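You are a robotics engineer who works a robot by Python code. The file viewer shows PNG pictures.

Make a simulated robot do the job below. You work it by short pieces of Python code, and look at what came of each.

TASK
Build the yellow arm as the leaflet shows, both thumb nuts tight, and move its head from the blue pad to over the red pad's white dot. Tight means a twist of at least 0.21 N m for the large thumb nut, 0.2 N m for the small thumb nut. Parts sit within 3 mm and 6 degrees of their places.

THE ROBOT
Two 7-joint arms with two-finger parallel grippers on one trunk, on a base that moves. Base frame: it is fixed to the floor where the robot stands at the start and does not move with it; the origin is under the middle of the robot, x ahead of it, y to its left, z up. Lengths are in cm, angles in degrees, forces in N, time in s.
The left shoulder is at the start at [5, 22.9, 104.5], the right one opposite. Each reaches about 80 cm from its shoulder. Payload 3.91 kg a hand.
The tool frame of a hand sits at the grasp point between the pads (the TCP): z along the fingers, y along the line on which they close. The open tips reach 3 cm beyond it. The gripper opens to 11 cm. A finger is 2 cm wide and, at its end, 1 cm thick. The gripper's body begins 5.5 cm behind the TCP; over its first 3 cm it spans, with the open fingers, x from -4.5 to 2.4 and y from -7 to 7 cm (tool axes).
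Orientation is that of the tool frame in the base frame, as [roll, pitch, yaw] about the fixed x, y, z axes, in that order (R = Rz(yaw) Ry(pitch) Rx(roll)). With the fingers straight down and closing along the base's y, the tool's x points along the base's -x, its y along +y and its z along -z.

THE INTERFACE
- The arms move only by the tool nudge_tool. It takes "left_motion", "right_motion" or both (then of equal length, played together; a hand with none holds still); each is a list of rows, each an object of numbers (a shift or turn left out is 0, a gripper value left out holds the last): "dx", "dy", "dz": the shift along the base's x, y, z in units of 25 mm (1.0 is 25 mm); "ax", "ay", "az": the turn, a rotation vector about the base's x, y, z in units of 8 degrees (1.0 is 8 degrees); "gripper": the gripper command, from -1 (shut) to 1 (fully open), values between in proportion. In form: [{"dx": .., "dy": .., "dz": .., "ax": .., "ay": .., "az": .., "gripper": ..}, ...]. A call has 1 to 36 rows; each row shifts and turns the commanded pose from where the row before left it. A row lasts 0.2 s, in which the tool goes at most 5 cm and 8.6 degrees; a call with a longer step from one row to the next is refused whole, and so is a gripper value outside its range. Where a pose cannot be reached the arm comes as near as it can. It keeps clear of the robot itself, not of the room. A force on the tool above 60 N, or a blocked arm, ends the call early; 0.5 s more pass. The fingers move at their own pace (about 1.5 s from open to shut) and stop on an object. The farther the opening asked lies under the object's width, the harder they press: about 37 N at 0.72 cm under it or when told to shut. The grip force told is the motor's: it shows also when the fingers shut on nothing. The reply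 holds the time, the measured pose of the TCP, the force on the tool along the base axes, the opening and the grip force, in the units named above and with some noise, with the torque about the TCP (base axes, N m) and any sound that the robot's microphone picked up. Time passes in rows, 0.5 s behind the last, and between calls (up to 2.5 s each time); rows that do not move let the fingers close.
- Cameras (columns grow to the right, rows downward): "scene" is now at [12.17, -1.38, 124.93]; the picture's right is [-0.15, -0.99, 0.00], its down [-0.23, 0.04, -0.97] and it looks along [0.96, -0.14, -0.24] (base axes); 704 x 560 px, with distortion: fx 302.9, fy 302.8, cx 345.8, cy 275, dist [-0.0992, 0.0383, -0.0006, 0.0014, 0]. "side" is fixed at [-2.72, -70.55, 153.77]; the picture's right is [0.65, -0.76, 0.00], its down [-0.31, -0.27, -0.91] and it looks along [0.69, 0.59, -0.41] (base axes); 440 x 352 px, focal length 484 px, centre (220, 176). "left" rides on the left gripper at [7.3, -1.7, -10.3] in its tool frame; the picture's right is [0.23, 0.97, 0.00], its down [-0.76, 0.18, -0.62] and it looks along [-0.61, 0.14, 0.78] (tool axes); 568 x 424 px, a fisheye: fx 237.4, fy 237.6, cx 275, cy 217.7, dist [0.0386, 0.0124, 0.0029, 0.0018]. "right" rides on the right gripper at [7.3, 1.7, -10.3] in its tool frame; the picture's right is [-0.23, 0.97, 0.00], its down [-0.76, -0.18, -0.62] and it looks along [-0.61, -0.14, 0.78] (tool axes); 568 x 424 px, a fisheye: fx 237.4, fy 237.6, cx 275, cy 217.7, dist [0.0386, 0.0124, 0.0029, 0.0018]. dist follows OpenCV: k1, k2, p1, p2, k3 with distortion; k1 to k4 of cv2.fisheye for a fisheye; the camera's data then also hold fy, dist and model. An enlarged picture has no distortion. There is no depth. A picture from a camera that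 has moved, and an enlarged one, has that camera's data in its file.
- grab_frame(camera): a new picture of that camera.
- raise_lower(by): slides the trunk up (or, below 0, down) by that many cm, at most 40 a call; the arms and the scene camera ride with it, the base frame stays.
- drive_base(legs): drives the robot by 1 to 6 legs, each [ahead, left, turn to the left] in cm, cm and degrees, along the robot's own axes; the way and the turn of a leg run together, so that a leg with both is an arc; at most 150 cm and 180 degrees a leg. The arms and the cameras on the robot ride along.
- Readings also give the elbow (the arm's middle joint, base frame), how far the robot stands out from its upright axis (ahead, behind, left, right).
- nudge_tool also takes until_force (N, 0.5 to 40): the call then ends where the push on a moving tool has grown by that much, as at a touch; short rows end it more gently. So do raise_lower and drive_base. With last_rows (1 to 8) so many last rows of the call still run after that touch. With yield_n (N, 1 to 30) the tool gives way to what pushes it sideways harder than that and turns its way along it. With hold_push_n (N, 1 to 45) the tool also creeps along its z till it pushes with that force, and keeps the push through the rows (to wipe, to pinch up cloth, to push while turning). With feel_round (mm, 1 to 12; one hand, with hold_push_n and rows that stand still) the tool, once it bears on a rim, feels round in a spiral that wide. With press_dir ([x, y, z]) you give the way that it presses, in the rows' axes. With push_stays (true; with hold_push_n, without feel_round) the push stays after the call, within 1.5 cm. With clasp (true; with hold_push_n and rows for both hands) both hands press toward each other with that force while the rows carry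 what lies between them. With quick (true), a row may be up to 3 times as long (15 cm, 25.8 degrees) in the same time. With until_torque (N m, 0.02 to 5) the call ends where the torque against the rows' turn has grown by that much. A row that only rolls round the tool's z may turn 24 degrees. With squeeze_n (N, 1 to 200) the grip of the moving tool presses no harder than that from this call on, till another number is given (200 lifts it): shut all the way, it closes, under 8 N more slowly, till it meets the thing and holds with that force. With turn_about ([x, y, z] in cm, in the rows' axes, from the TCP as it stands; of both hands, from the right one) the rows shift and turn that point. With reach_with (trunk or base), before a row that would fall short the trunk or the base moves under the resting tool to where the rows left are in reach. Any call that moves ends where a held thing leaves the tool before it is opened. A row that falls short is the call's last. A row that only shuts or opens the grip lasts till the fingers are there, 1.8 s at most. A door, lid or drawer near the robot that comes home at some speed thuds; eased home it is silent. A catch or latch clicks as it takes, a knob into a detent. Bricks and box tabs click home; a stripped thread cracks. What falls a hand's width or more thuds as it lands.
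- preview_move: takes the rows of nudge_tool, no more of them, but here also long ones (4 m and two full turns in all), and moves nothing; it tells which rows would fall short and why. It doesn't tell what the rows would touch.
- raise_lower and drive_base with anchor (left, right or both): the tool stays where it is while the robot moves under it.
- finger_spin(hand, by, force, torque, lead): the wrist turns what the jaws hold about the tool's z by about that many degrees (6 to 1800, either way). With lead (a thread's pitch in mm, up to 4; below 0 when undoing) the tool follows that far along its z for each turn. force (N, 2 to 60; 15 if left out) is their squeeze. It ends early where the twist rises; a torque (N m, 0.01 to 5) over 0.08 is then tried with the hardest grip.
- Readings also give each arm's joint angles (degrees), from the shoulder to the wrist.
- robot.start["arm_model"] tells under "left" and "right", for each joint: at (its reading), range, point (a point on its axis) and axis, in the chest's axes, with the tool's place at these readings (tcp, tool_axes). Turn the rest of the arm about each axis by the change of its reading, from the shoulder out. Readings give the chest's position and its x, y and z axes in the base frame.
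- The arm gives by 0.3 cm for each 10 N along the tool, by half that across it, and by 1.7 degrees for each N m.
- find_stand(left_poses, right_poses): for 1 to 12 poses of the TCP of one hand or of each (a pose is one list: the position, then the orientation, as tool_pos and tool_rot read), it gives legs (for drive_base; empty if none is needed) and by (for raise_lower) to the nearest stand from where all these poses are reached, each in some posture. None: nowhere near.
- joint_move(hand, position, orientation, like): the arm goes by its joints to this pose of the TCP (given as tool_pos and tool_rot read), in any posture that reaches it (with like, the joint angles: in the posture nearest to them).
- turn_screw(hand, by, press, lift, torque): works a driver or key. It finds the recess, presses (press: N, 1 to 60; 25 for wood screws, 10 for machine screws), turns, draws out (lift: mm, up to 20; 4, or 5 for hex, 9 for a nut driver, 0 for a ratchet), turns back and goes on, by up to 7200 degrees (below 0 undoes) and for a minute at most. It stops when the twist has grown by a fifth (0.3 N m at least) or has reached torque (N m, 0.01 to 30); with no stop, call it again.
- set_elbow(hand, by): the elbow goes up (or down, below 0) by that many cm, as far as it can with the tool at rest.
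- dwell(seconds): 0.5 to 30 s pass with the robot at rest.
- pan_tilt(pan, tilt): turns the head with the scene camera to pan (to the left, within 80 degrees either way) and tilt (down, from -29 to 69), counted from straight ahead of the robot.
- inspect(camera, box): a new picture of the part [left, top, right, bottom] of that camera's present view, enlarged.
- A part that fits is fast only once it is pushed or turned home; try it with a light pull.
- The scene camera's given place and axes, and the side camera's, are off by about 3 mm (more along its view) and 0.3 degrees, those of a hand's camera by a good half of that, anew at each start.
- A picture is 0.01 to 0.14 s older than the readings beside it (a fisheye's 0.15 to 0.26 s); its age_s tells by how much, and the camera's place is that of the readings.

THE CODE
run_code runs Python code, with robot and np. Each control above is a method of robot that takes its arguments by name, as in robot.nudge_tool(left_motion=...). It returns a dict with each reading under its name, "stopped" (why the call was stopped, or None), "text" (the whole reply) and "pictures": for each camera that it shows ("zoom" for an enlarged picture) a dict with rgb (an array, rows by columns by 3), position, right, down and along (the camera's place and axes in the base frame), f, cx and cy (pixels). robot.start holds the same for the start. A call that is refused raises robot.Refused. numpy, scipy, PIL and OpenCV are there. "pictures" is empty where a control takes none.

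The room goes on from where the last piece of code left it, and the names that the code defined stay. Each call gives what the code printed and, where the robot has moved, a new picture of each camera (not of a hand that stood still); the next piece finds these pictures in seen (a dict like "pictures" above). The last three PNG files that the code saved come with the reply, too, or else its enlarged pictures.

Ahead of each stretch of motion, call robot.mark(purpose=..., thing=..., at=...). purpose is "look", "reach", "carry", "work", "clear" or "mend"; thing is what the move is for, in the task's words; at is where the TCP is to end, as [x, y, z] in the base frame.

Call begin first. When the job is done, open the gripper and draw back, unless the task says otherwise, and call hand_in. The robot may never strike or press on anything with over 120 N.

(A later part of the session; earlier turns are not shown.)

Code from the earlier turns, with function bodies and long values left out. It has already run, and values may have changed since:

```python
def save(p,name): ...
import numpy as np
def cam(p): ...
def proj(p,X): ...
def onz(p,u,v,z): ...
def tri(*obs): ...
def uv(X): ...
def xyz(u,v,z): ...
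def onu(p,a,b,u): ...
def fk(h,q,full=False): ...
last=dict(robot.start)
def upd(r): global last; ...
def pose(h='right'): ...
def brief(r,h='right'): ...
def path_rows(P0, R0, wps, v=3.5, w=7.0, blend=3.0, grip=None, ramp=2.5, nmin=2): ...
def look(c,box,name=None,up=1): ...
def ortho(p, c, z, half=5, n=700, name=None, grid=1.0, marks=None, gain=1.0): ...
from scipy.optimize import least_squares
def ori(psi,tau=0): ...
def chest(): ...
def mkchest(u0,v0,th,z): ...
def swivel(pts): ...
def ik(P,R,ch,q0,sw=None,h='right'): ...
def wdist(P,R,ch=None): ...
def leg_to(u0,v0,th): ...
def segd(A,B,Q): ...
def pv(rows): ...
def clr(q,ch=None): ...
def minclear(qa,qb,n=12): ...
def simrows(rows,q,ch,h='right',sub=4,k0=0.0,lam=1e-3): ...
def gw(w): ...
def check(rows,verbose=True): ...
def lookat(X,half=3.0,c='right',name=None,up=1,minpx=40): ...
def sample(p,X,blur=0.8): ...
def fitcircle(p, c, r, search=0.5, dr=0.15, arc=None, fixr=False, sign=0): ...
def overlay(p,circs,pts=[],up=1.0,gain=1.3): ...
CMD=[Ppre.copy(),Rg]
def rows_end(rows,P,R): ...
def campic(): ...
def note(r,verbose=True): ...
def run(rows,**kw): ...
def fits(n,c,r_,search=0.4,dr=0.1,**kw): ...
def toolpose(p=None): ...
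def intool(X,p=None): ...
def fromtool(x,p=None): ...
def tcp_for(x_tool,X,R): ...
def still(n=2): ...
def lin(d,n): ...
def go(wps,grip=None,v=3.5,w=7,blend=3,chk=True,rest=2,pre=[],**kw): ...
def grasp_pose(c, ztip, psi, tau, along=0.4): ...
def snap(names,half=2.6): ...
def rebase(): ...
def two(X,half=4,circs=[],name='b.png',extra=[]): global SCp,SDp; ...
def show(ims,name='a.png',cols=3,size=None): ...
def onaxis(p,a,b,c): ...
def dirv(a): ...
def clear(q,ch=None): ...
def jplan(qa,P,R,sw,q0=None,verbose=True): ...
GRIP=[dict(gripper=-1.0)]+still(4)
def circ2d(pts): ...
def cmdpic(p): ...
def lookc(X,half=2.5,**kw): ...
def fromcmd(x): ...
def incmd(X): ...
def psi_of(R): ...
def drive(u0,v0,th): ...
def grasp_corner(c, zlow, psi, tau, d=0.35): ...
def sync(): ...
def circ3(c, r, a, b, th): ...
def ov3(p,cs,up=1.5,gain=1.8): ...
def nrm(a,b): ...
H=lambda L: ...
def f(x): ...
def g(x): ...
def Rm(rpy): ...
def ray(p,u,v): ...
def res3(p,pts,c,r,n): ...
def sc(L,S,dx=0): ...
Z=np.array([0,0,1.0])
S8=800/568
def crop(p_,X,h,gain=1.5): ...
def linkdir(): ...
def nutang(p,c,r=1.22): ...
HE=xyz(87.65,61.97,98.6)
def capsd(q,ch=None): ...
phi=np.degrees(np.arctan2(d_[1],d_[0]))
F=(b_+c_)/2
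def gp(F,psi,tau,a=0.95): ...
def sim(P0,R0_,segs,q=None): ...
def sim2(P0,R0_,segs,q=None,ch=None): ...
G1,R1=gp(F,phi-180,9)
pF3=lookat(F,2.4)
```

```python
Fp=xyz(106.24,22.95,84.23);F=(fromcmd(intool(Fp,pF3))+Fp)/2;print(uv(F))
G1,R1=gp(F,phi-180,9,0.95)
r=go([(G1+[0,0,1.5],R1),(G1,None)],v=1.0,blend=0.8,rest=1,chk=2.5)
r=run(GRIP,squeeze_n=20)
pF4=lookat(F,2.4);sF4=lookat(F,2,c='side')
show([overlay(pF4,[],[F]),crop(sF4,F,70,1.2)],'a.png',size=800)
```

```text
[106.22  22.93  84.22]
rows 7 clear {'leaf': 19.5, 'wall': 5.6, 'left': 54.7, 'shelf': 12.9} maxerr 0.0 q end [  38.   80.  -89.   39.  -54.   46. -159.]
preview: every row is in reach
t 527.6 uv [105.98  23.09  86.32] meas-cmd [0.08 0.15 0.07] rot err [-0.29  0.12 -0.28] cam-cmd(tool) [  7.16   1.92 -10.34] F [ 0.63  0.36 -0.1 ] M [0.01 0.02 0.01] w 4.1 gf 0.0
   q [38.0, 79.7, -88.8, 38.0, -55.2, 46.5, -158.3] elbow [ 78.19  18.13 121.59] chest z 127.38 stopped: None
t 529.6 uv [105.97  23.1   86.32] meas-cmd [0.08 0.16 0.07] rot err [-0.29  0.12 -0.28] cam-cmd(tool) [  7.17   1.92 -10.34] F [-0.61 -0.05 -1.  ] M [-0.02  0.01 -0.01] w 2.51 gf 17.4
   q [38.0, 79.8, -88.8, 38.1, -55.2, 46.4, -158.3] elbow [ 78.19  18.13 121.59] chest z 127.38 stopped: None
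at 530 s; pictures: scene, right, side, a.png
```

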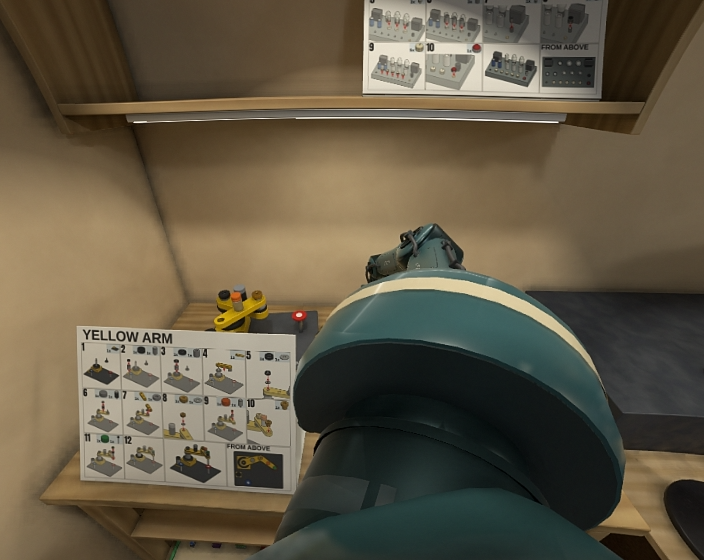

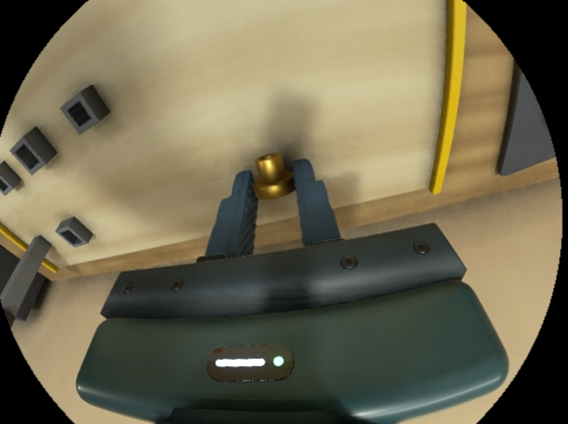

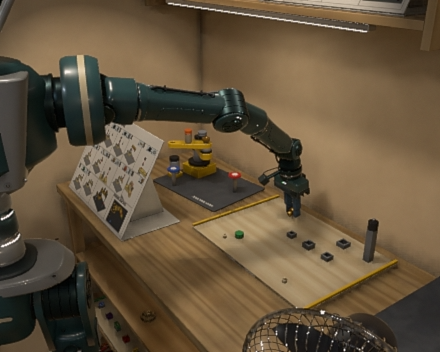

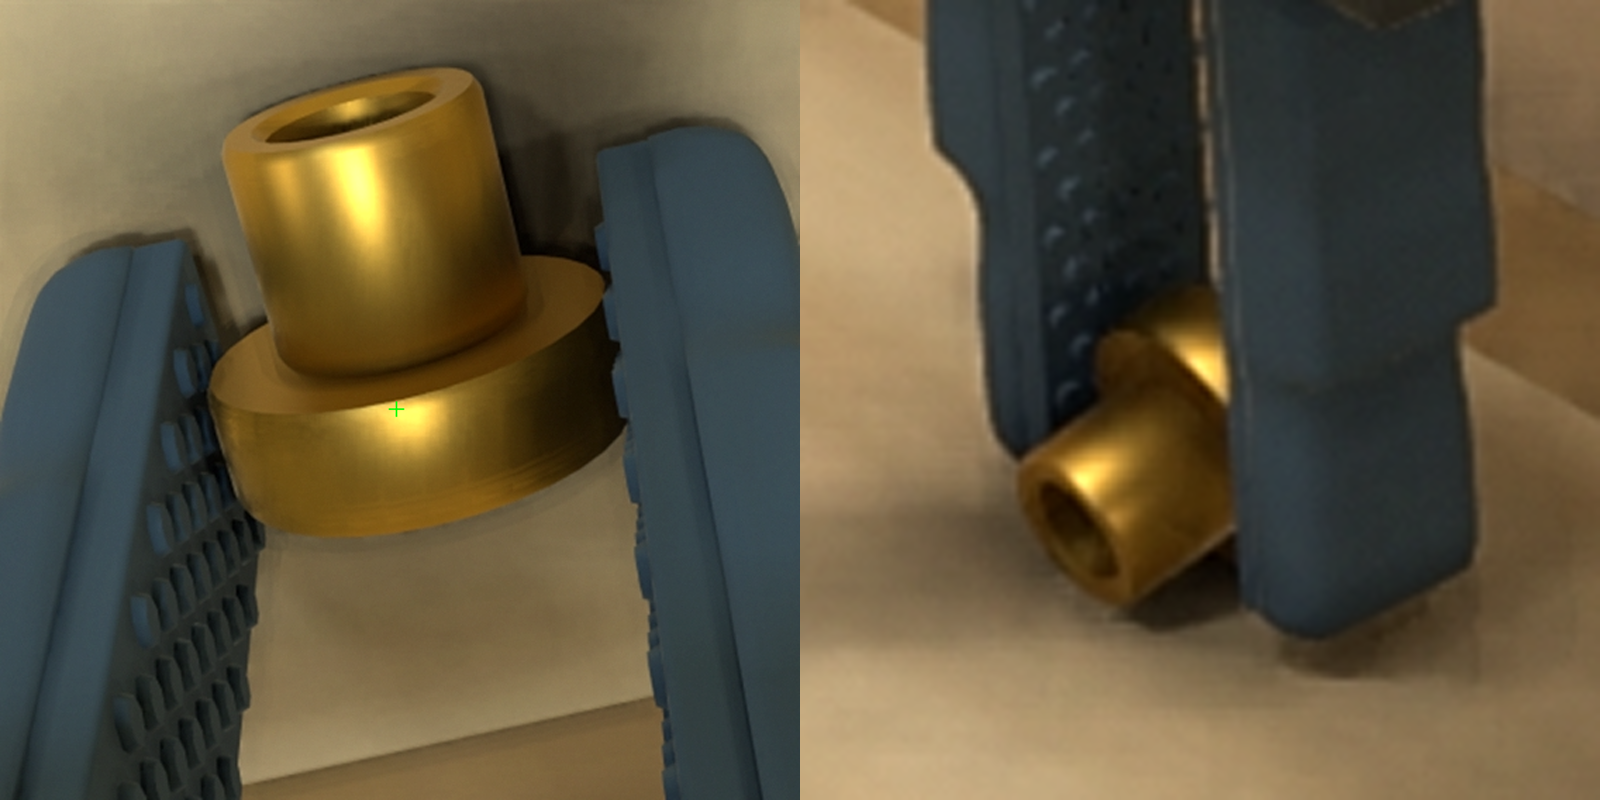

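```python
HELD={'F':incmd(F)};print(HELD)
L=xyz(98.5,23.5,F[2]);ps2=-222
R2=ori(ps2,6);G2=tcp_for(HELD['F'],L,R2);P0=CMD[0]
wps=[(P0+[0,0,2.0],None),(P0*.2+G2*.8+[0,0,2.2],ori(-110,7)),(G2+[0,0,1.0],R2)]
rows=path_rows(P0,CMD[1],wps,v=1.5,w=8.2,blend=1.0)+still(1);print(len(rows))
m,e=check(rows);ok=pv(rows)
assert ok and min(m.values())>2.5 and len(rows)<=36
robot.mark(purpose='mend',thing='brass bush',at=list(G2))
r=run(rows)
pF5=lookat(fromcmd(HELD['F']),2.4);sF5=lookat(L,2,c='side')
show([overlay(pF5,[],[fromtool(HELD['F'],pF5)]),crop(sF5,L,90,1.2)],'a.png',size=800)
```

```text
{'F': array([ 0.  , -0.  ,  2.05])}
32
rows 32 clear {'leaf': 19.4, 'wall': 3.6, 'left': 50.4, 'shelf': 12.2} maxerr 0.0 q end [ 42.  89. -95.  56. -46.  50.  60.]
preview: every row is in reach
t 536.1 uv [98.68 23.41 87.28] meas-cmd [0.02 0.05 0.02] rot err [ 0.09 -0.35 -0.23] cam-cmd(tool) [  7.18   1.7  -10.32] F [0.1  0.85 0.5 ] M [ 0.01 -0.02  0.01] w 2.51 gf 17.3
   q [34.2, 89.1, -87.7, 55.5, -46.2, 50.4, 59.3] elbow [ 77.92  15.08 125.31] chest z 127.38 stopped: None
at 536 s; pictures: scene, right, side, a.png
```

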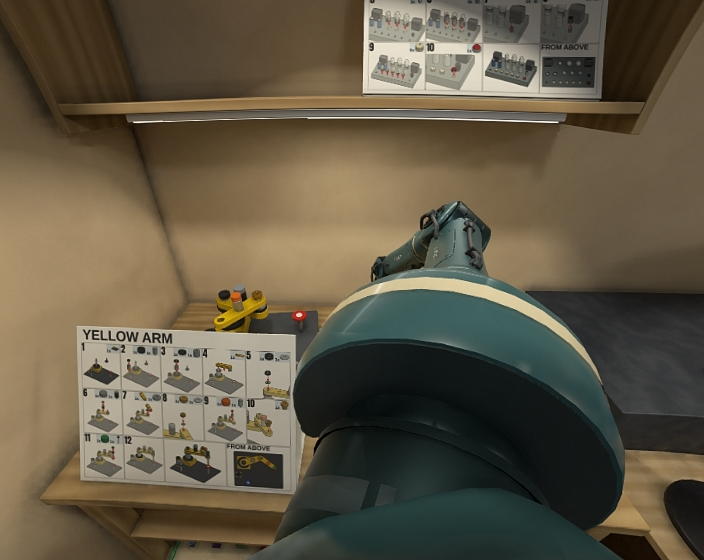

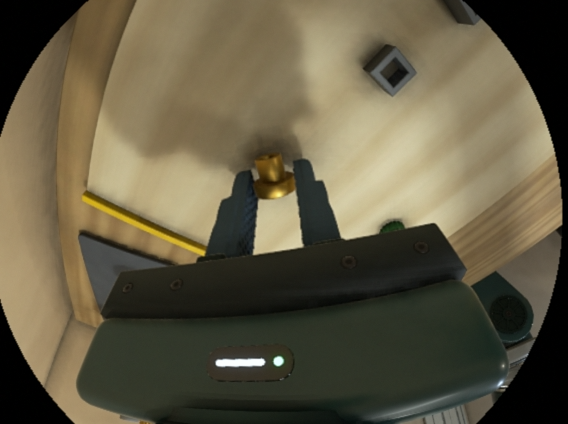

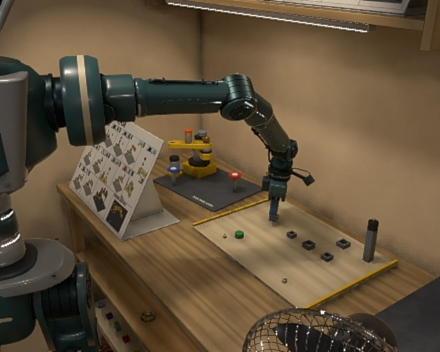

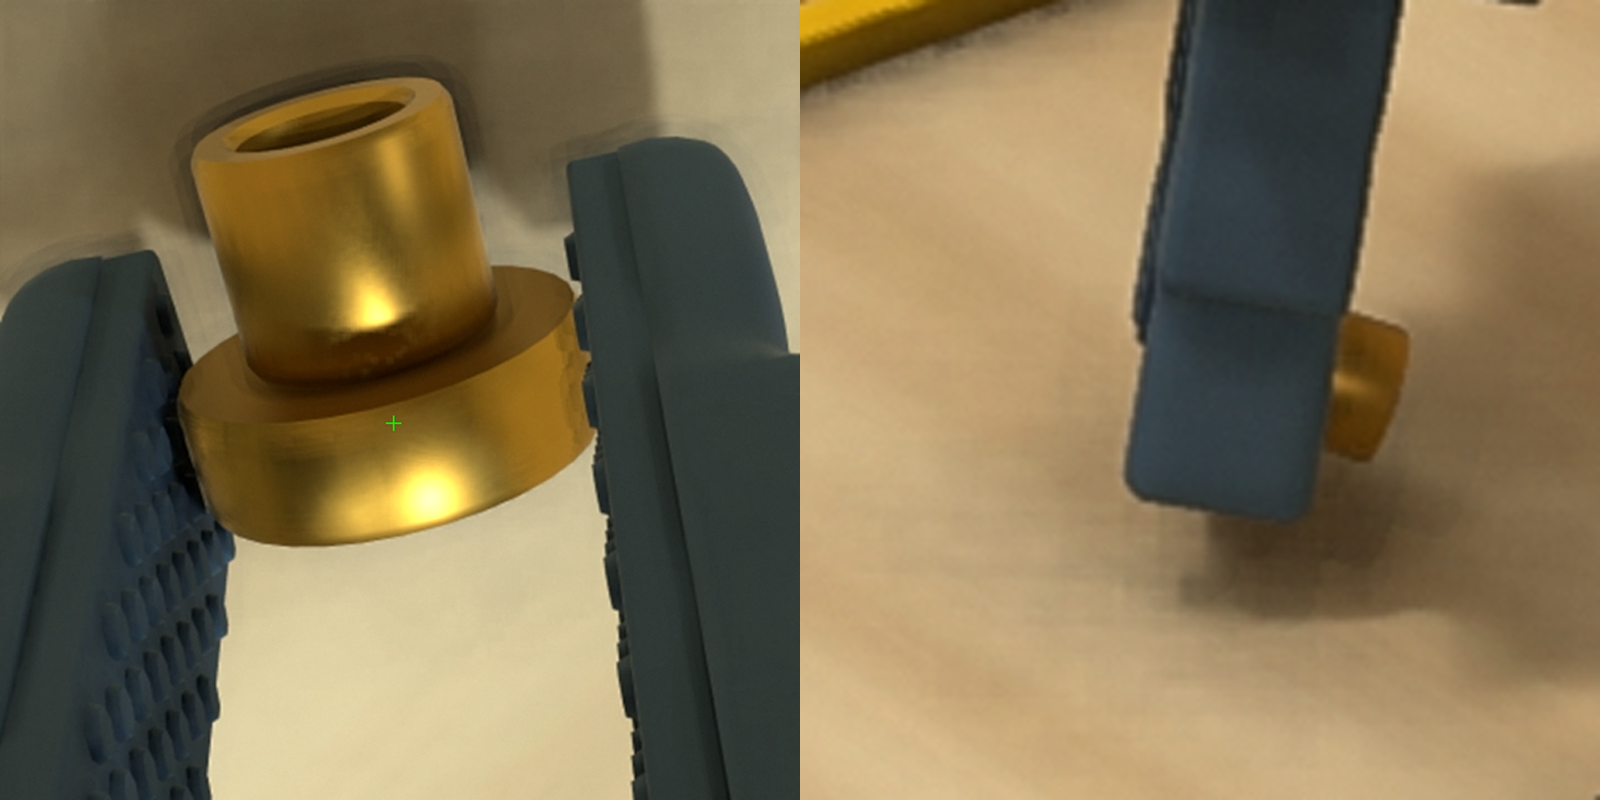

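```python
r=run(lin([0,0,-0.6],2)+lin([0,0,-0.8],8),until_force=2)
sync()
r=run([dict(gripper=gw(3.6))]+still(2))
pF6=lookat(L,2.4)
show([overlay(pF6,[],[L]),ortho(pF6,L,84.23,half=3,n=700)],'a.png',size=800)
for t2 in [-50,-45]:
    G3,R3=gp(L,ps2,t2,0.9);Pp,Rp=gp(HE+[0,0,0.37+1.5+0.7],-52,70.5+t2,0.9)
    res=sim2(*CMD,[[(G3,R3)],[(G3+[0,0,5],None),(xyz(93,38,103),ori(-140,-10)),(xyz(87.5,57,107.5),Rp),(Pp+[0,0,2],None),(Pp-[0,0,1.4],None)]])
    print(res[:7],*res[7])
```

```text
t 538.2 uv [98.6  23.36 86.3 ] meas-cmd [-0.06  0.01  0.44] rot err [ 0.16 -0.41  0.06] cam-cmd(tool) [  7.1    1.74 -10.84] F [-0.7   0.75  0.  ] M [ 0.03 -0.03  0.01] w 2.51 gf 17.7
   q [33.4, 87.8, -88.1, 54.0, -45.1, 49.9, 58.2] elbow [ 77.99  15.4  124.82] chest z 127.38 stopped: stopped in row 8 (right hand): the force on the tool changed by as much as was asked; the commanded pose now lies on the row's line, as far along as the tool got
   >> stopped in row 8 (right hand): the force on the tool changed by as much as was asked; the commanded pose now lies on the row's line, as far along as the tool got
t 539.2 uv [98.6  23.36 86.3 ] meas-cmd [ 0.01 -0.02 -0.06] rot err [ 0.05 -0.02 -0.01] cam-cmd(tool) [  7.26   1.66 -10.34] F [0.29 0.07 0.  ] M [ 0.01 -0.01  0.01] w 3.59 gf 0.0
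   q [33.4, 87.8, -88.1, 54.0, -45.1, 49.9, 58.3] elbow [ 77.99  15.4  124.82] chest z 127.38 stopped: None
(42, np.float64(0.0), {'leaf': 4.5, 'wall': 8.3, 'shelf': 10.1}, 866, 16, array([  33.,   43.,  -88.,   54., -139.,   42.,  -52.]), array([ 73., 104., -56., 103., -45., 110., 143.])) [  35.   80.  -88.   80. -139.   70.  143.] [  71.   43.  -67.   54. -123.  103.  -52.]
(42, np.float64(0.0), {'leaf': 4.1, 'wall': 8.3, 'shelf': 10.0}, 850, 15, array([  33.,   41.,  -88.,   51., -135.,   42.,  -52.]), array([ 74., 104., -56., 102., -45., 113., 140.])) [  36.   83.  -87.   81. -135.   66.  140.] [  72.   41.  -68.   51. -126.  105.  -52.]
at 539 s; pictures: scene, right, side, a.png
```

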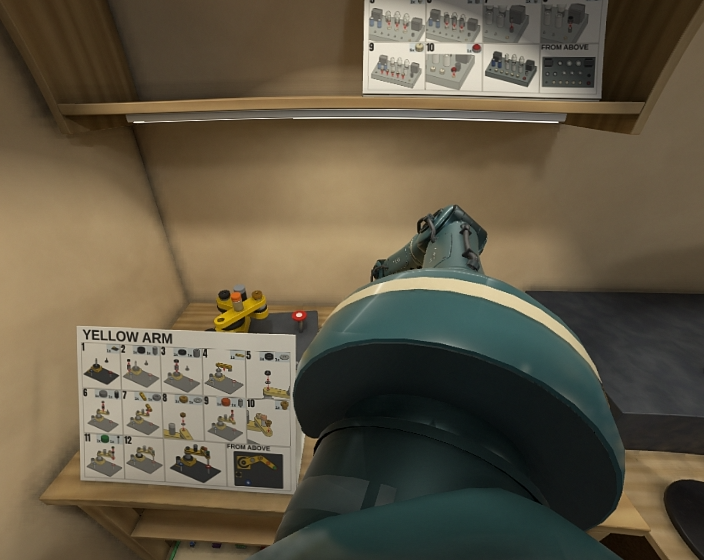

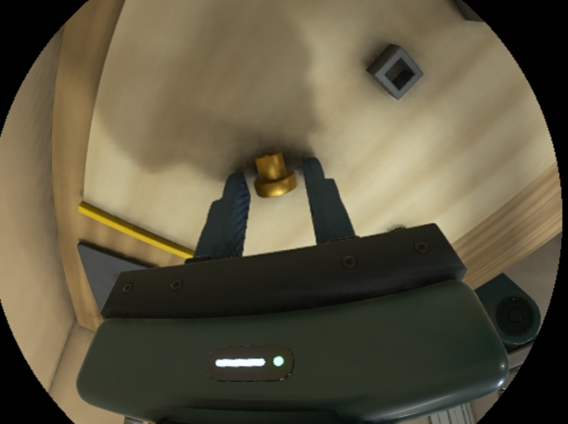

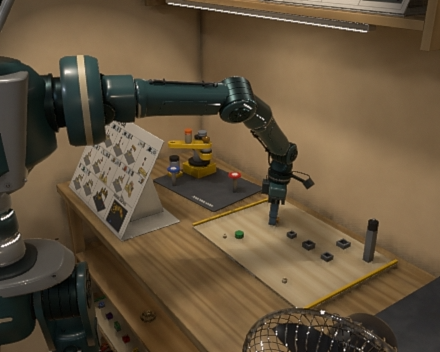

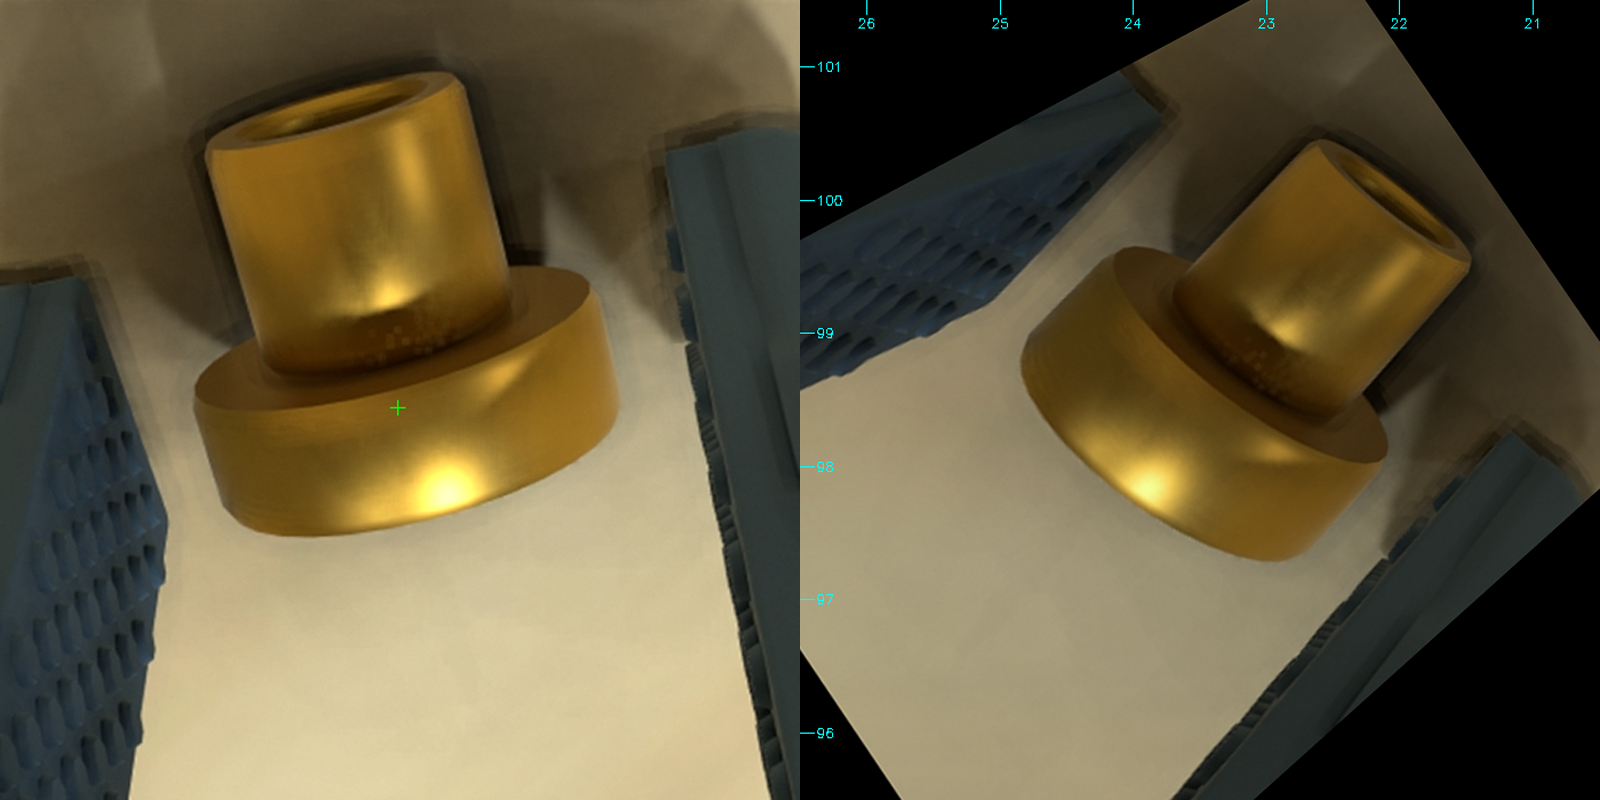

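```python
L=onz(pF6,*sc([(407,402)],S8)[0],fromtool(HELD['F'],pF6)[2]);print(uv(L),intool(L,pF6));L=fromcmd(intool(L,pF6))
wps=[gp(L+[0,0,h],ps2,t,0.9) for t,h in [(-2,0.7),(-18,1.0),(-34,1.0),(-50,0.8)]]
G3,R3=gp(L,ps2,-50,0.9)
robot.mark(purpose='mend',thing='brass bush',at=list(G3))
r=go(wps,grip=gw(4.6),v=1.0,w=5.5,blend=0.3,chk=2.5)
pF7=lookat(L,2.6);sF7=lookat(L,2,c='side')
show([overlay(pF7,[],[L]),crop(sF7,L+[0,0,1.5],170,1.2)],'a.png',size=800)
```

```text
[98.54 23.35 84.37] [0.22 0.07 2.03]
rows 15 clear {'leaf': 10.5, 'wall': 8.3, 'left': 46.9, 'shelf': 11.3} maxerr 0.0 q end [  34.   82.  -86.   82. -139.   71.  142.]
preview: every row is in reach
t 542.3 uv [97.4  24.4  86.64] meas-cmd [ 0.04 -0.01  0.17] rot err [-0.1   0.09 -0.15] cam-cmd(tool) [  7.3    1.64 -10.25] F [0.44 0.73 0.3 ] M [ 0.    0.   -0.04] w 4.62 gf 0.0
   q [33.0, 81.7, -84.0, 81.6, -139.1, 71.3, 141.9] elbow [ 78.28  17.37 122.31] chest z 127.38 stopped: None
at 542 s; pictures: scene, right, side, a.png
```

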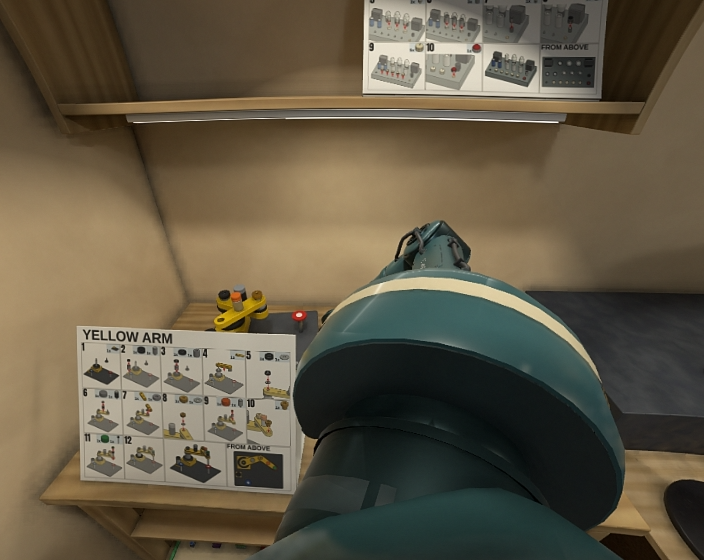

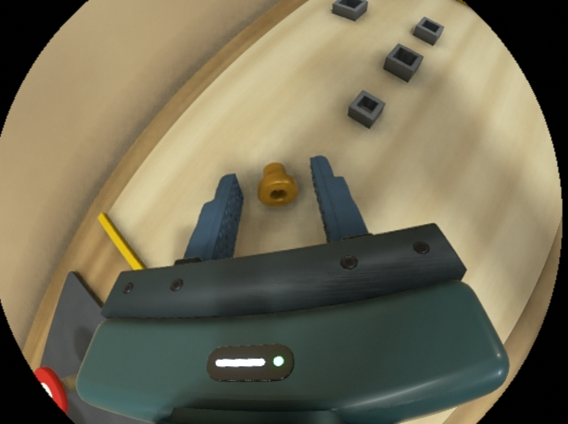

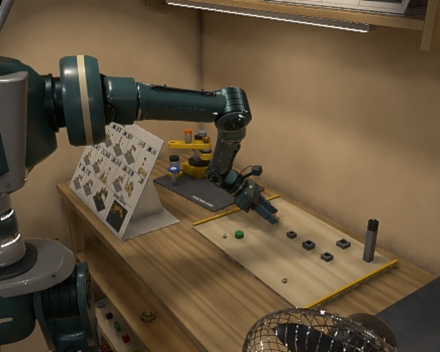

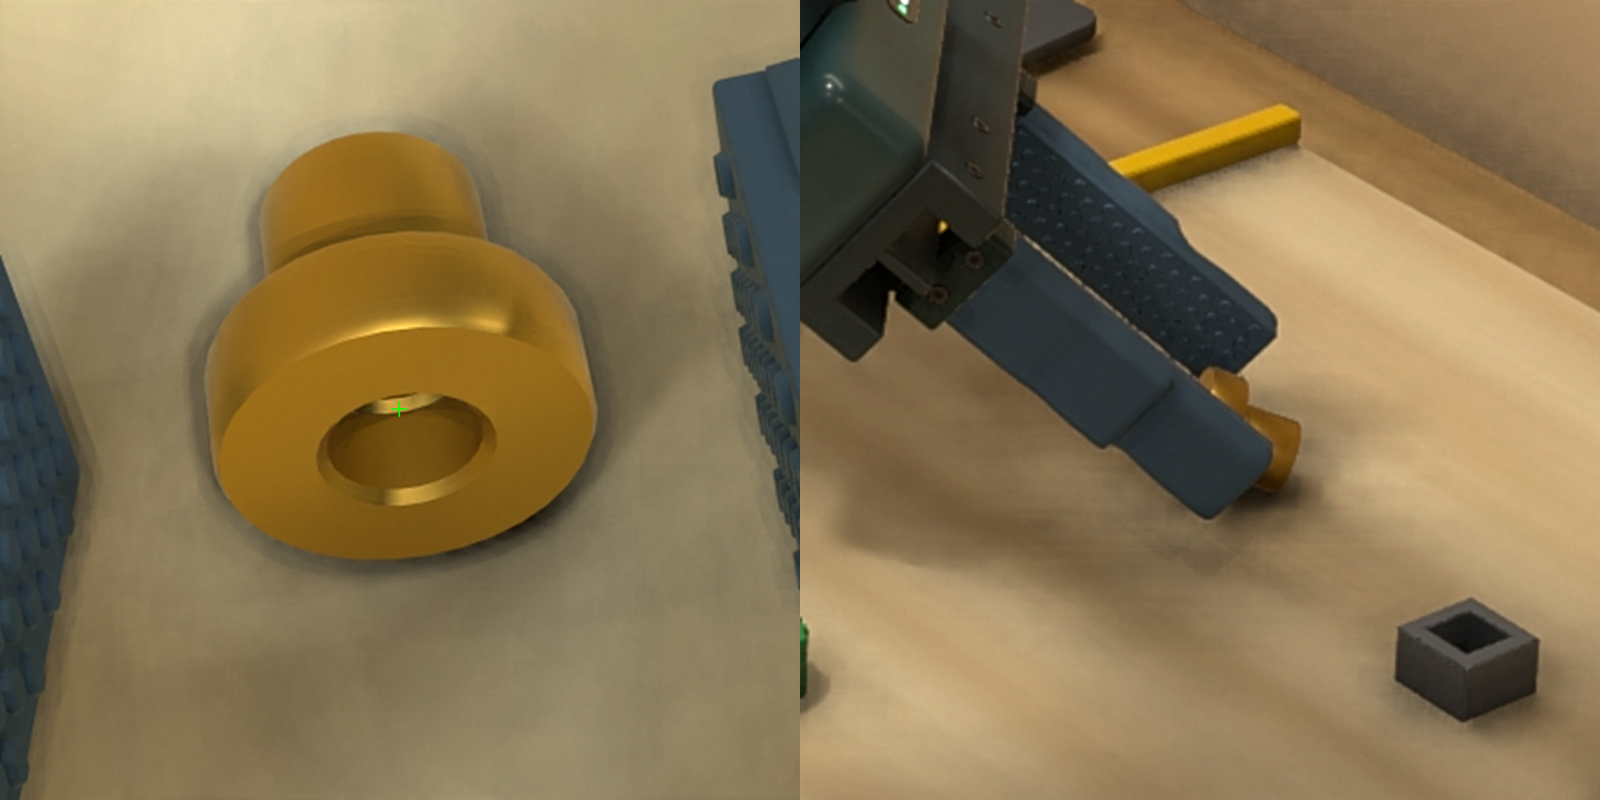

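```python
def fitbush(p,top,bore,flb,shb,c0,n0):
    n0=n0/np.linalg.norm(n0);e1=np.cross(n0,p['along']);e1/=np.linalg.norm(e1);e2=np.cross(n0,e1)
    def mk(x):
        n=n0+e1*x[3]+e2*x[4];return c0+x[:3],n/np.linalg.norm(n)
    def f_(x):
        c,n=mk(x)
        return np.r_[res3(p,top,c,1.24,n),res3(p,bore,c,x[5],n),res3(p,flb,c-n*0.72,1.28,n),res3(p,shb,c-n*2.15,0.76,n)]
    s_=least_squares(f_,[0.01,0.01,0.01,0.01,0.01,0.58],diff_step=1e-2,x_scale=[1,1,1,.3,.3,1]);c,n=mk(s_.x)
    return c,n,s_.x[5],np.abs(s_.fun).max()
top=sc([(219,470),(240,415),(290,367),(360,335),(440,327),(520,340),(575,372),(594,420),(572,475),(520,520),(450,550),(370,558),(290,545),(238,512)],S8)
bore=sc([(317,460),(335,422),(380,398),(430,393),(478,408),(496,440),(478,478),(430,502),(380,504),(335,490)],S8)
flb=sc([(215,340),(250,288),(320,248),(400,232),(480,238),(545,268),(575,310)],S8)
shb=sc([(264,200),(290,163),(335,139),(385,132),(435,143),(470,170)],S8)
n0=-dirv(-42)*0.943+Z*0.334
c_,n_,rb_,e=fitbush(pF7,top,bore,flb,shb,L+n0*0.37,n0)
print(uv(c_),uv(n_),rb_,e,'heading',np.degrees(np.arctan2(-uv(n_)[1],-uv(n_)[0])),'elev',np.degrees(np.arcsin(n_[2])),'F',uv(c_-n_*0.38),'in tool',intool(c_-n_*0.38,pF7))
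```

```text
[98.26 23.55 84.52] [-0.73  0.6   0.33] 0.600224563036455 0.028275872818173217 heading -39.55320958704738 elev 19.52204617574185 F [98.54 23.32 84.4 ] in tool [-0.56  0.02  2.53]
at 542 s; pictures: none, as the robot has not moved
```

```python
L=fromcmd([-0.56,0.02,2.53]);ps2=-220.3
G3,R3=gp(L,ps2,-50,0.9);print(uv(G3-CMD[0]))
r=run(path_rows(*CMD,[(G3,R3)],v=0.25,w=2,ramp=1.0),until_force=3)
if r['stopped']: sync();r=run(lin([0,0,0.08],1))
r=run(GRIP,squeeze_n=25)
pF8=lookat(L,2.6)
show([overlay(pF8,[],[fromtool([0,0,2.1],pF8)])],'a.png',size=800)
```

```text
[-0.07 -0.03 -0.71]
t 543.4 uv [97.32 24.33 85.74] meas-cmd [ 0.03 -0.05 -0.02] rot err [-0.16  0.01 -0.25] cam-cmd(tool) [  7.18   1.69 -10.33] F [ 0.53 -0.9   0.  ] M [0.01 0.   0.02] w 4.62 gf 0.0
   q [32.1, 81.3, -84.5, 81.5, -140.7, 69.9, 142.6] elbow [ 78.18  17.14 121.68] chest z 127.38 stopped: None
t 545.4 uv [97.23 24.4  85.76] meas-cmd [-0.06  0.03 -0.  ] rot err [-0.16  0.01 -0.25] cam-cmd(tool) [  7.22   1.64 -10.35] F [-0.46 -0.63 -0.5 ] M [-0.01  0.01  0.  ] w 2.51 gf 21.8
   q [32.2, 81.2, -84.4, 81.5, -140.7, 70.0, 142.5] elbow [ 78.18  17.14 121.68] chest z 127.38 stopped: None
at 545 s; pictures: scene, right, side, a.png
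```

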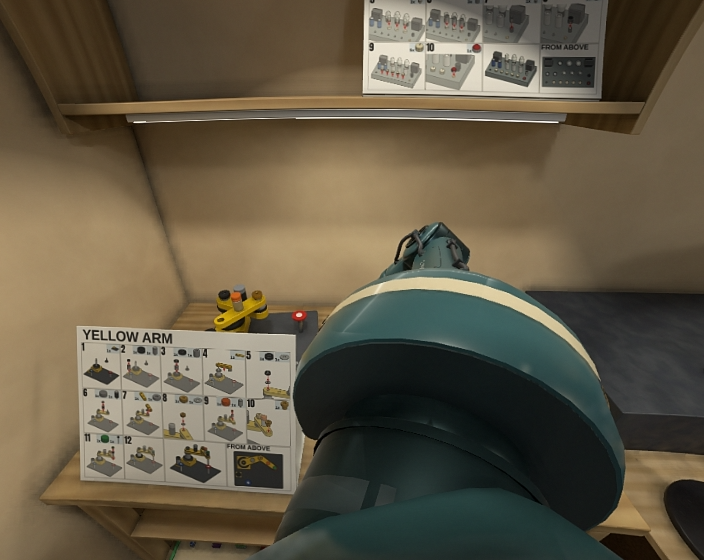

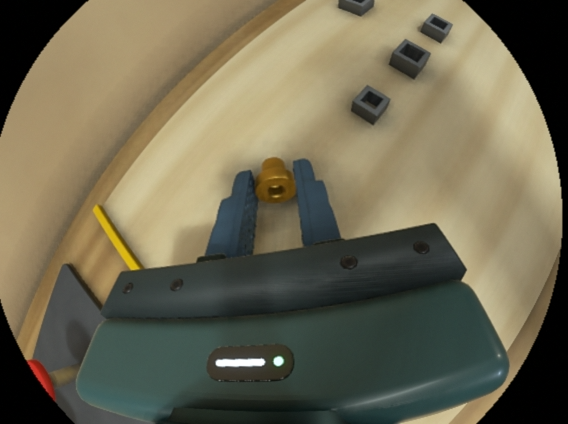

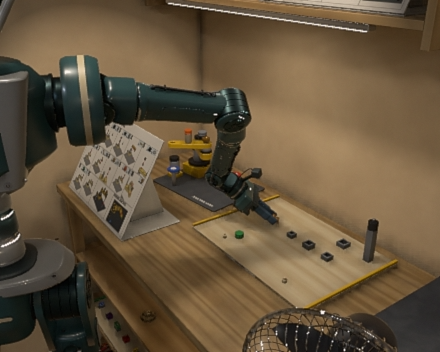

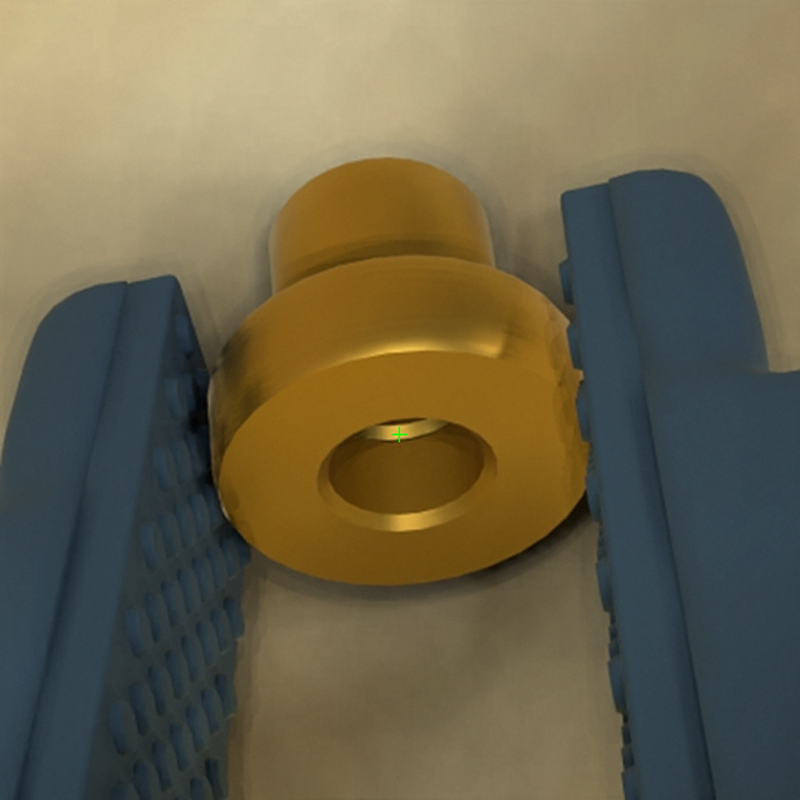

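```python
top=sc([(220,475),(245,425),(300,382),(370,356),(440,351),(515,363),(565,392),(578,500),(520,552),(450,577),(380,585),(300,572),(245,538)],S8)
bore=sc([(319,480),(337,445),(382,422),(432,417),(480,435),(497,466),(478,503),(430,528),(380,530),(335,512)],S8)
flb=sc([(220,355),(260,305),(325,270),(400,256),(480,263),(545,295)],S8)
shb=sc([(274,220),(298,186),(340,165),(388,158),(438,168),(475,198)],S8)
c_,n_,rb_,e=fitbush(pF8,top,bore,flb,shb,fromtool([0,0,2.1],pF8)+n0*0.37,n0)
Pt,Rt=toolpose(pF8);nt=Rt.inv().apply(n_);HELD={'top':intool(c_,pF8),'n':nt,'bot':intool(c_-n_*2.2,pF8)}
tp=np.degrees(np.arctan2(-nt[0],-nt[2]));print(HELD,rb_,e,'place tilt',tp,'lateral',np.degrees(np.arcsin(nt[1])))
Rp=ori(-52,tp);print('axis at place',uv(Rp.apply(nt)))
Pp=tcp_for(HELD['bot'],HE+[0,0,0.8],Rp);print(uv(Pp))
P0=CMD[0]
wps=[(P0+[0,0,4],ori(ps2+3,-46)),(xyz(93,36,102),ori(-140,-10)),(xyz(87.3,56,107.3),Rp),(Pp+[0,0,2],None),(Pp,None)]
rows=path_rows(P0,CMD[1],wps,v=3.0,w=7.5,blend=2.0)+still(2)
m,e=check(rows);ok=pv(rows)
```

```text
{'top': array([-0.13,  0.03,  1.76]), 'n': array([-0.35,  0.02, -0.94]), 'bot': array([ 0.65, -0.02,  3.81])} 0.5954111656920439 0.019080012946008668 place tilt 20.570023783686633 lateral 1.2674142480425006
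axis at place [0.02 0.01 1.  ]
[ 87.21  62.56 103.2 ]
rows 33 clear {'leaf': 4.6, 'wall': 13.1, 'left': 10.4, 'shelf': 9.7} maxerr 0.0 q end [  71.   43.  -63.   54. -126.  105.  -53.]
preview: every row is in reach
at 545 s; pictures: scene, side
```

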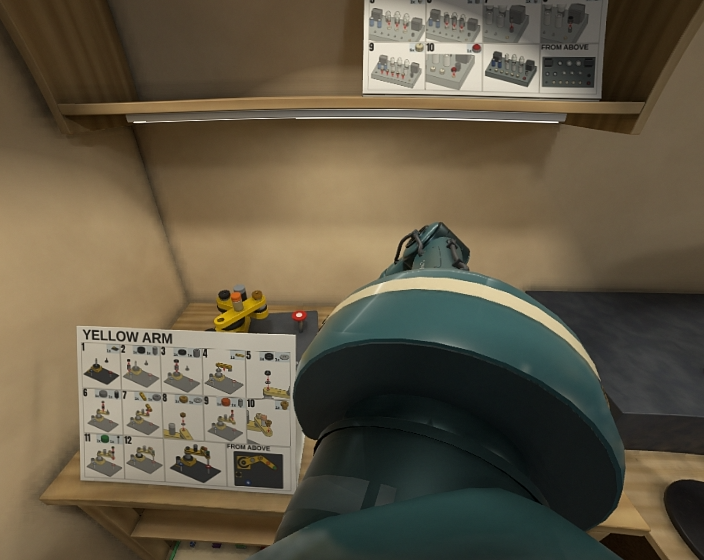

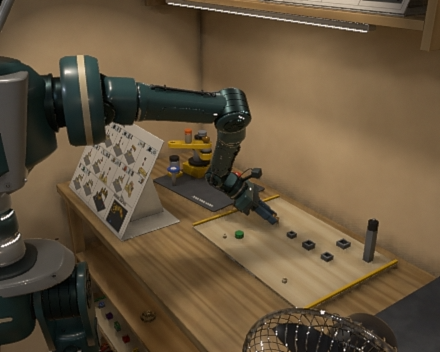

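```python
o,e=simrows(rows,last['right_joint angles'],chest(),sub=2);cd=np.array([capsd(x)[0] for x in o]);print(cd.min(0),cd[-1],o[:,5].max())
assert cd.min()>4
robot.mark(purpose='carry',thing='brass bush',at=list(Pp+[0,0,-1.5]))
r=run(rows)
print(capsd(np.array(last['right_joint angles'])))
pB3=lookat(fromcmd(HELD['bot']),2.8)
cb3=fromtool(HELD['top'],pB3);n3=toolpose(pB3)[1].apply(HELD['n'])
he3,re3,e=fitcircle(pB3,HE,0.93,0.4,0.02,arc=[(30,220)],fixr=True);print('hole',uv(he3),e,'bot',uv(fromtool(HELD['bot'],pB3)),uv(n3))
show([overlay(pB3,[(cb3,1.24),(cb3-n3*2.15,0.76),(he3,0.93)])],'a.png',size=800)
two(HE+[0,0,0.8],3)
```

```text
[6.6 5.1 7.1 6.6 4.6 5.4 9. ] [6.6 5.1 7.1 6.6 4.6 5.4 9. ] 111.85394141499643
t 552.2 uv [ 87.25  62.52 103.18] meas-cmd [ 0.04 -0.04 -0.02] rot err [ 0.15 -0.24 -0.29] cam-cmd(tool) [  7.26   1.6  -10.28] F [ 0.51  0.02 -1.3 ] M [0.03 0.01 0.01] w 2.51 gf 22.1
   q [70.8, 43.1, -63.6, 54.6, -125.2, 105.0, -52.2] elbow [ 74.88  38.81 120.2 ] chest z 127.48 stopped: None
([np.float64(6.8), np.float64(5.3), np.float64(7.3), np.float64(6.7), np.float64(4.7), np.float64(5.5), np.float64(9.2)], array([ 74.9,  38.8, 120.5]))
hole [87.5  61.96 98.6 ] 0.005008892950680576 bot [87.63 61.92 99.4 ] [0.01 0.01 1.  ]
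at 552 s; pictures: scene, right, side, a.png, b.png
```

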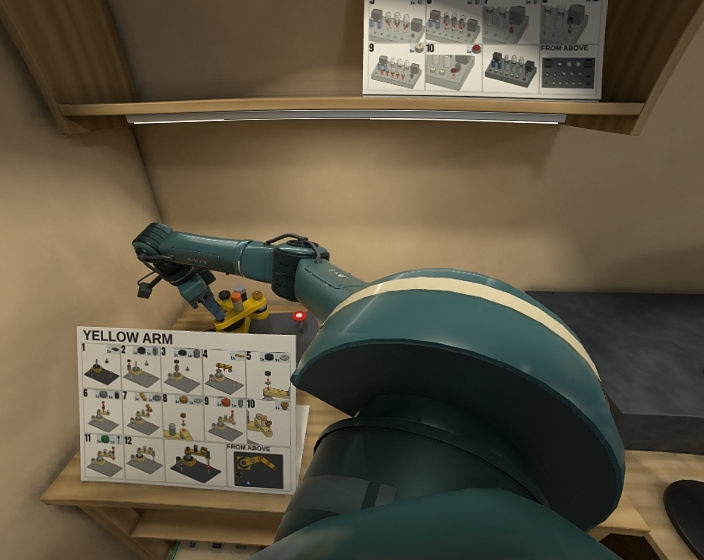

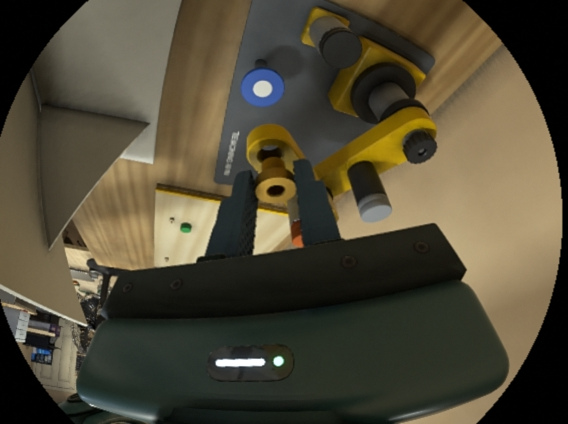

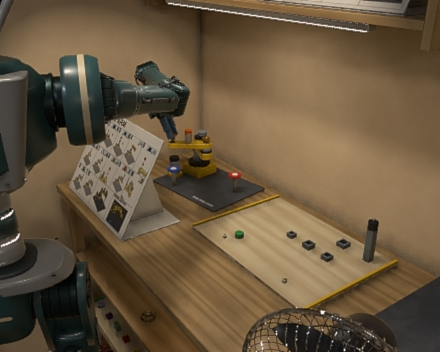

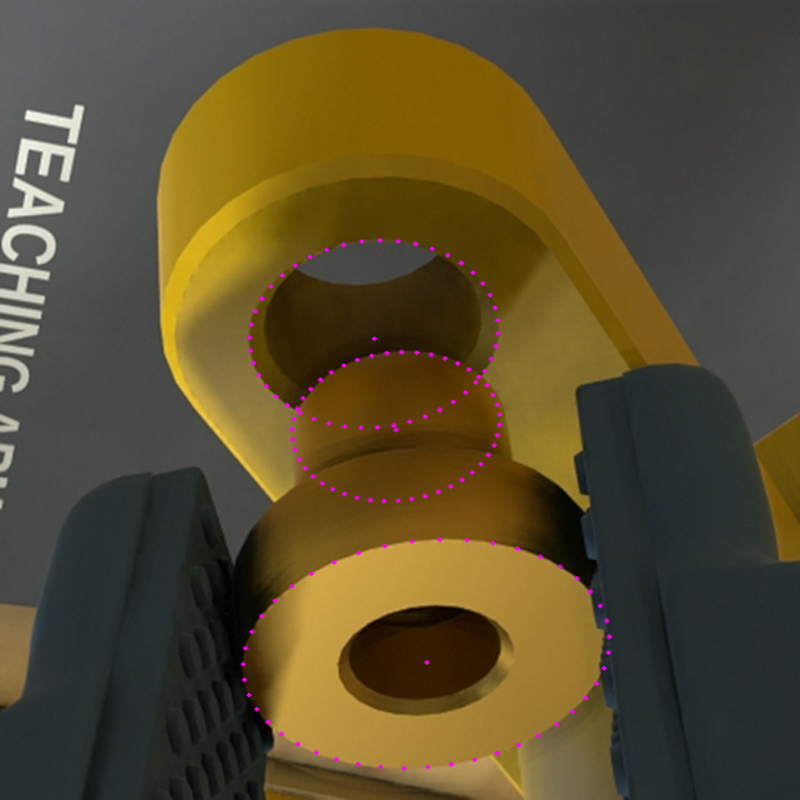

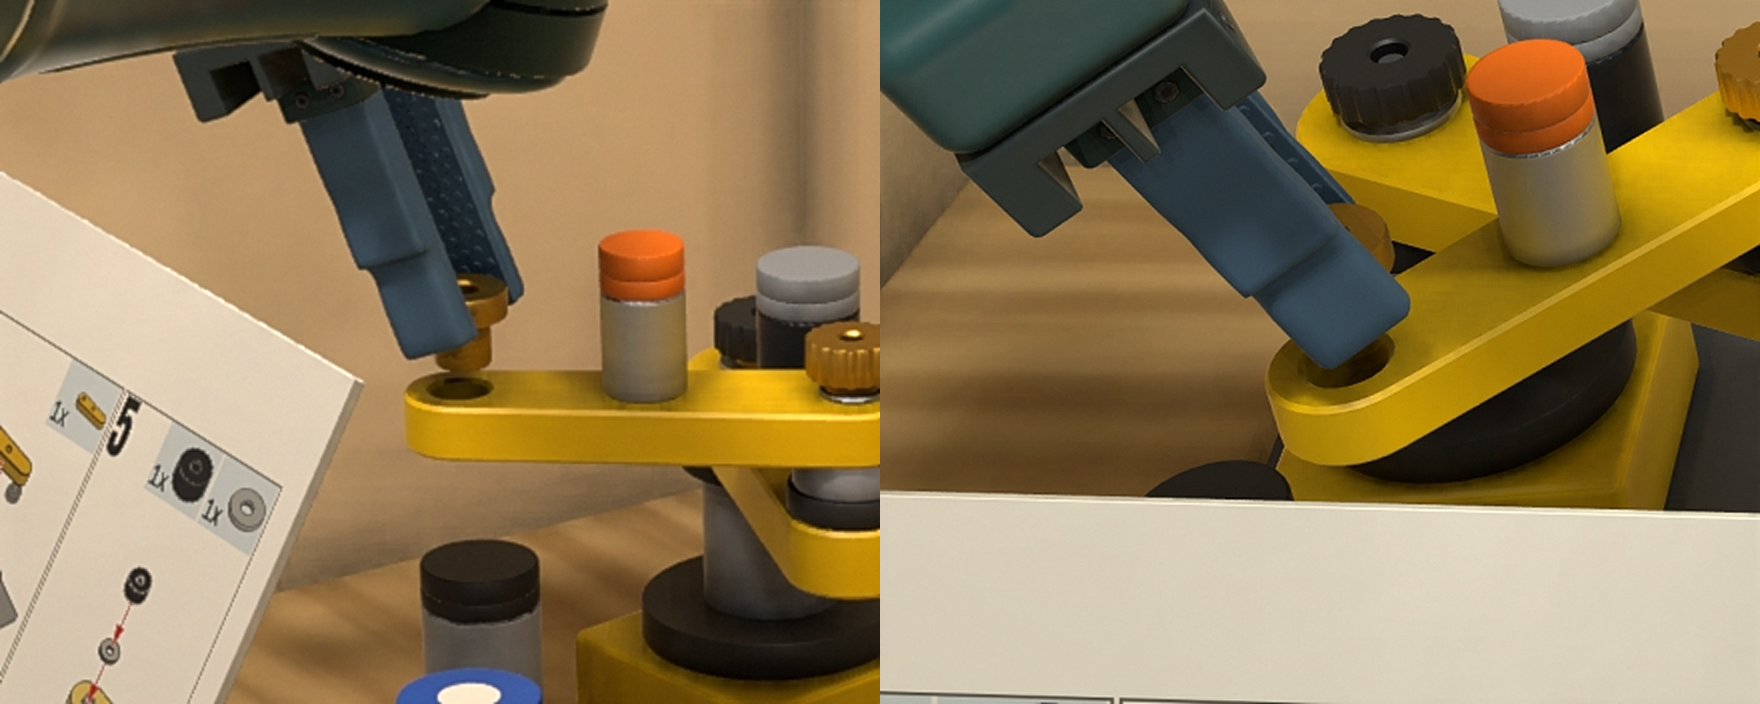

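```python
z0=CMD[0][2]
rows=lin(xyz(-0.12,0.03,-0.3),1)+lin([0,0,-2.0],11)
r=run(rows,until_force=4)
print('went',z0-pose()[0][2])
two(HE+[0,0,0.8],3,extra=[overlay(lookat(HE+[0,0,0.5],2.8),[])])
```

```text
t 554.8 uv [ 86.95  62.55 101.71] meas-cmd [-0.14 -0.04  0.81] rot err [ 0.15 -0.24 -0.29] cam-cmd(tool) [  6.95   1.64 -11.05] F [-0.36  0.22  0.2 ] M [-0.01 -0.03 -0.03] w 2.51 gf 21.9
   q [69.6, 42.5, -64.0, 53.8, -125.3, 103.3, -51.9] elbow [ 74.81  38.91 119.76] chest z 127.48 stopped: stopped in row 10 (right hand): the force on the tool changed by as much as was asked; the commanded pose now lies on the row's line, as far along as the tool got
   >> stopped in row 10 (right hand): the force on the tool changed by as much as was asked; the commanded pose now lies on the row's line, as far along as the tool got
went 1.4884196165331076
scaled 0.7711038961038961
at 555 s; pictures: scene, right, side, b.png
```

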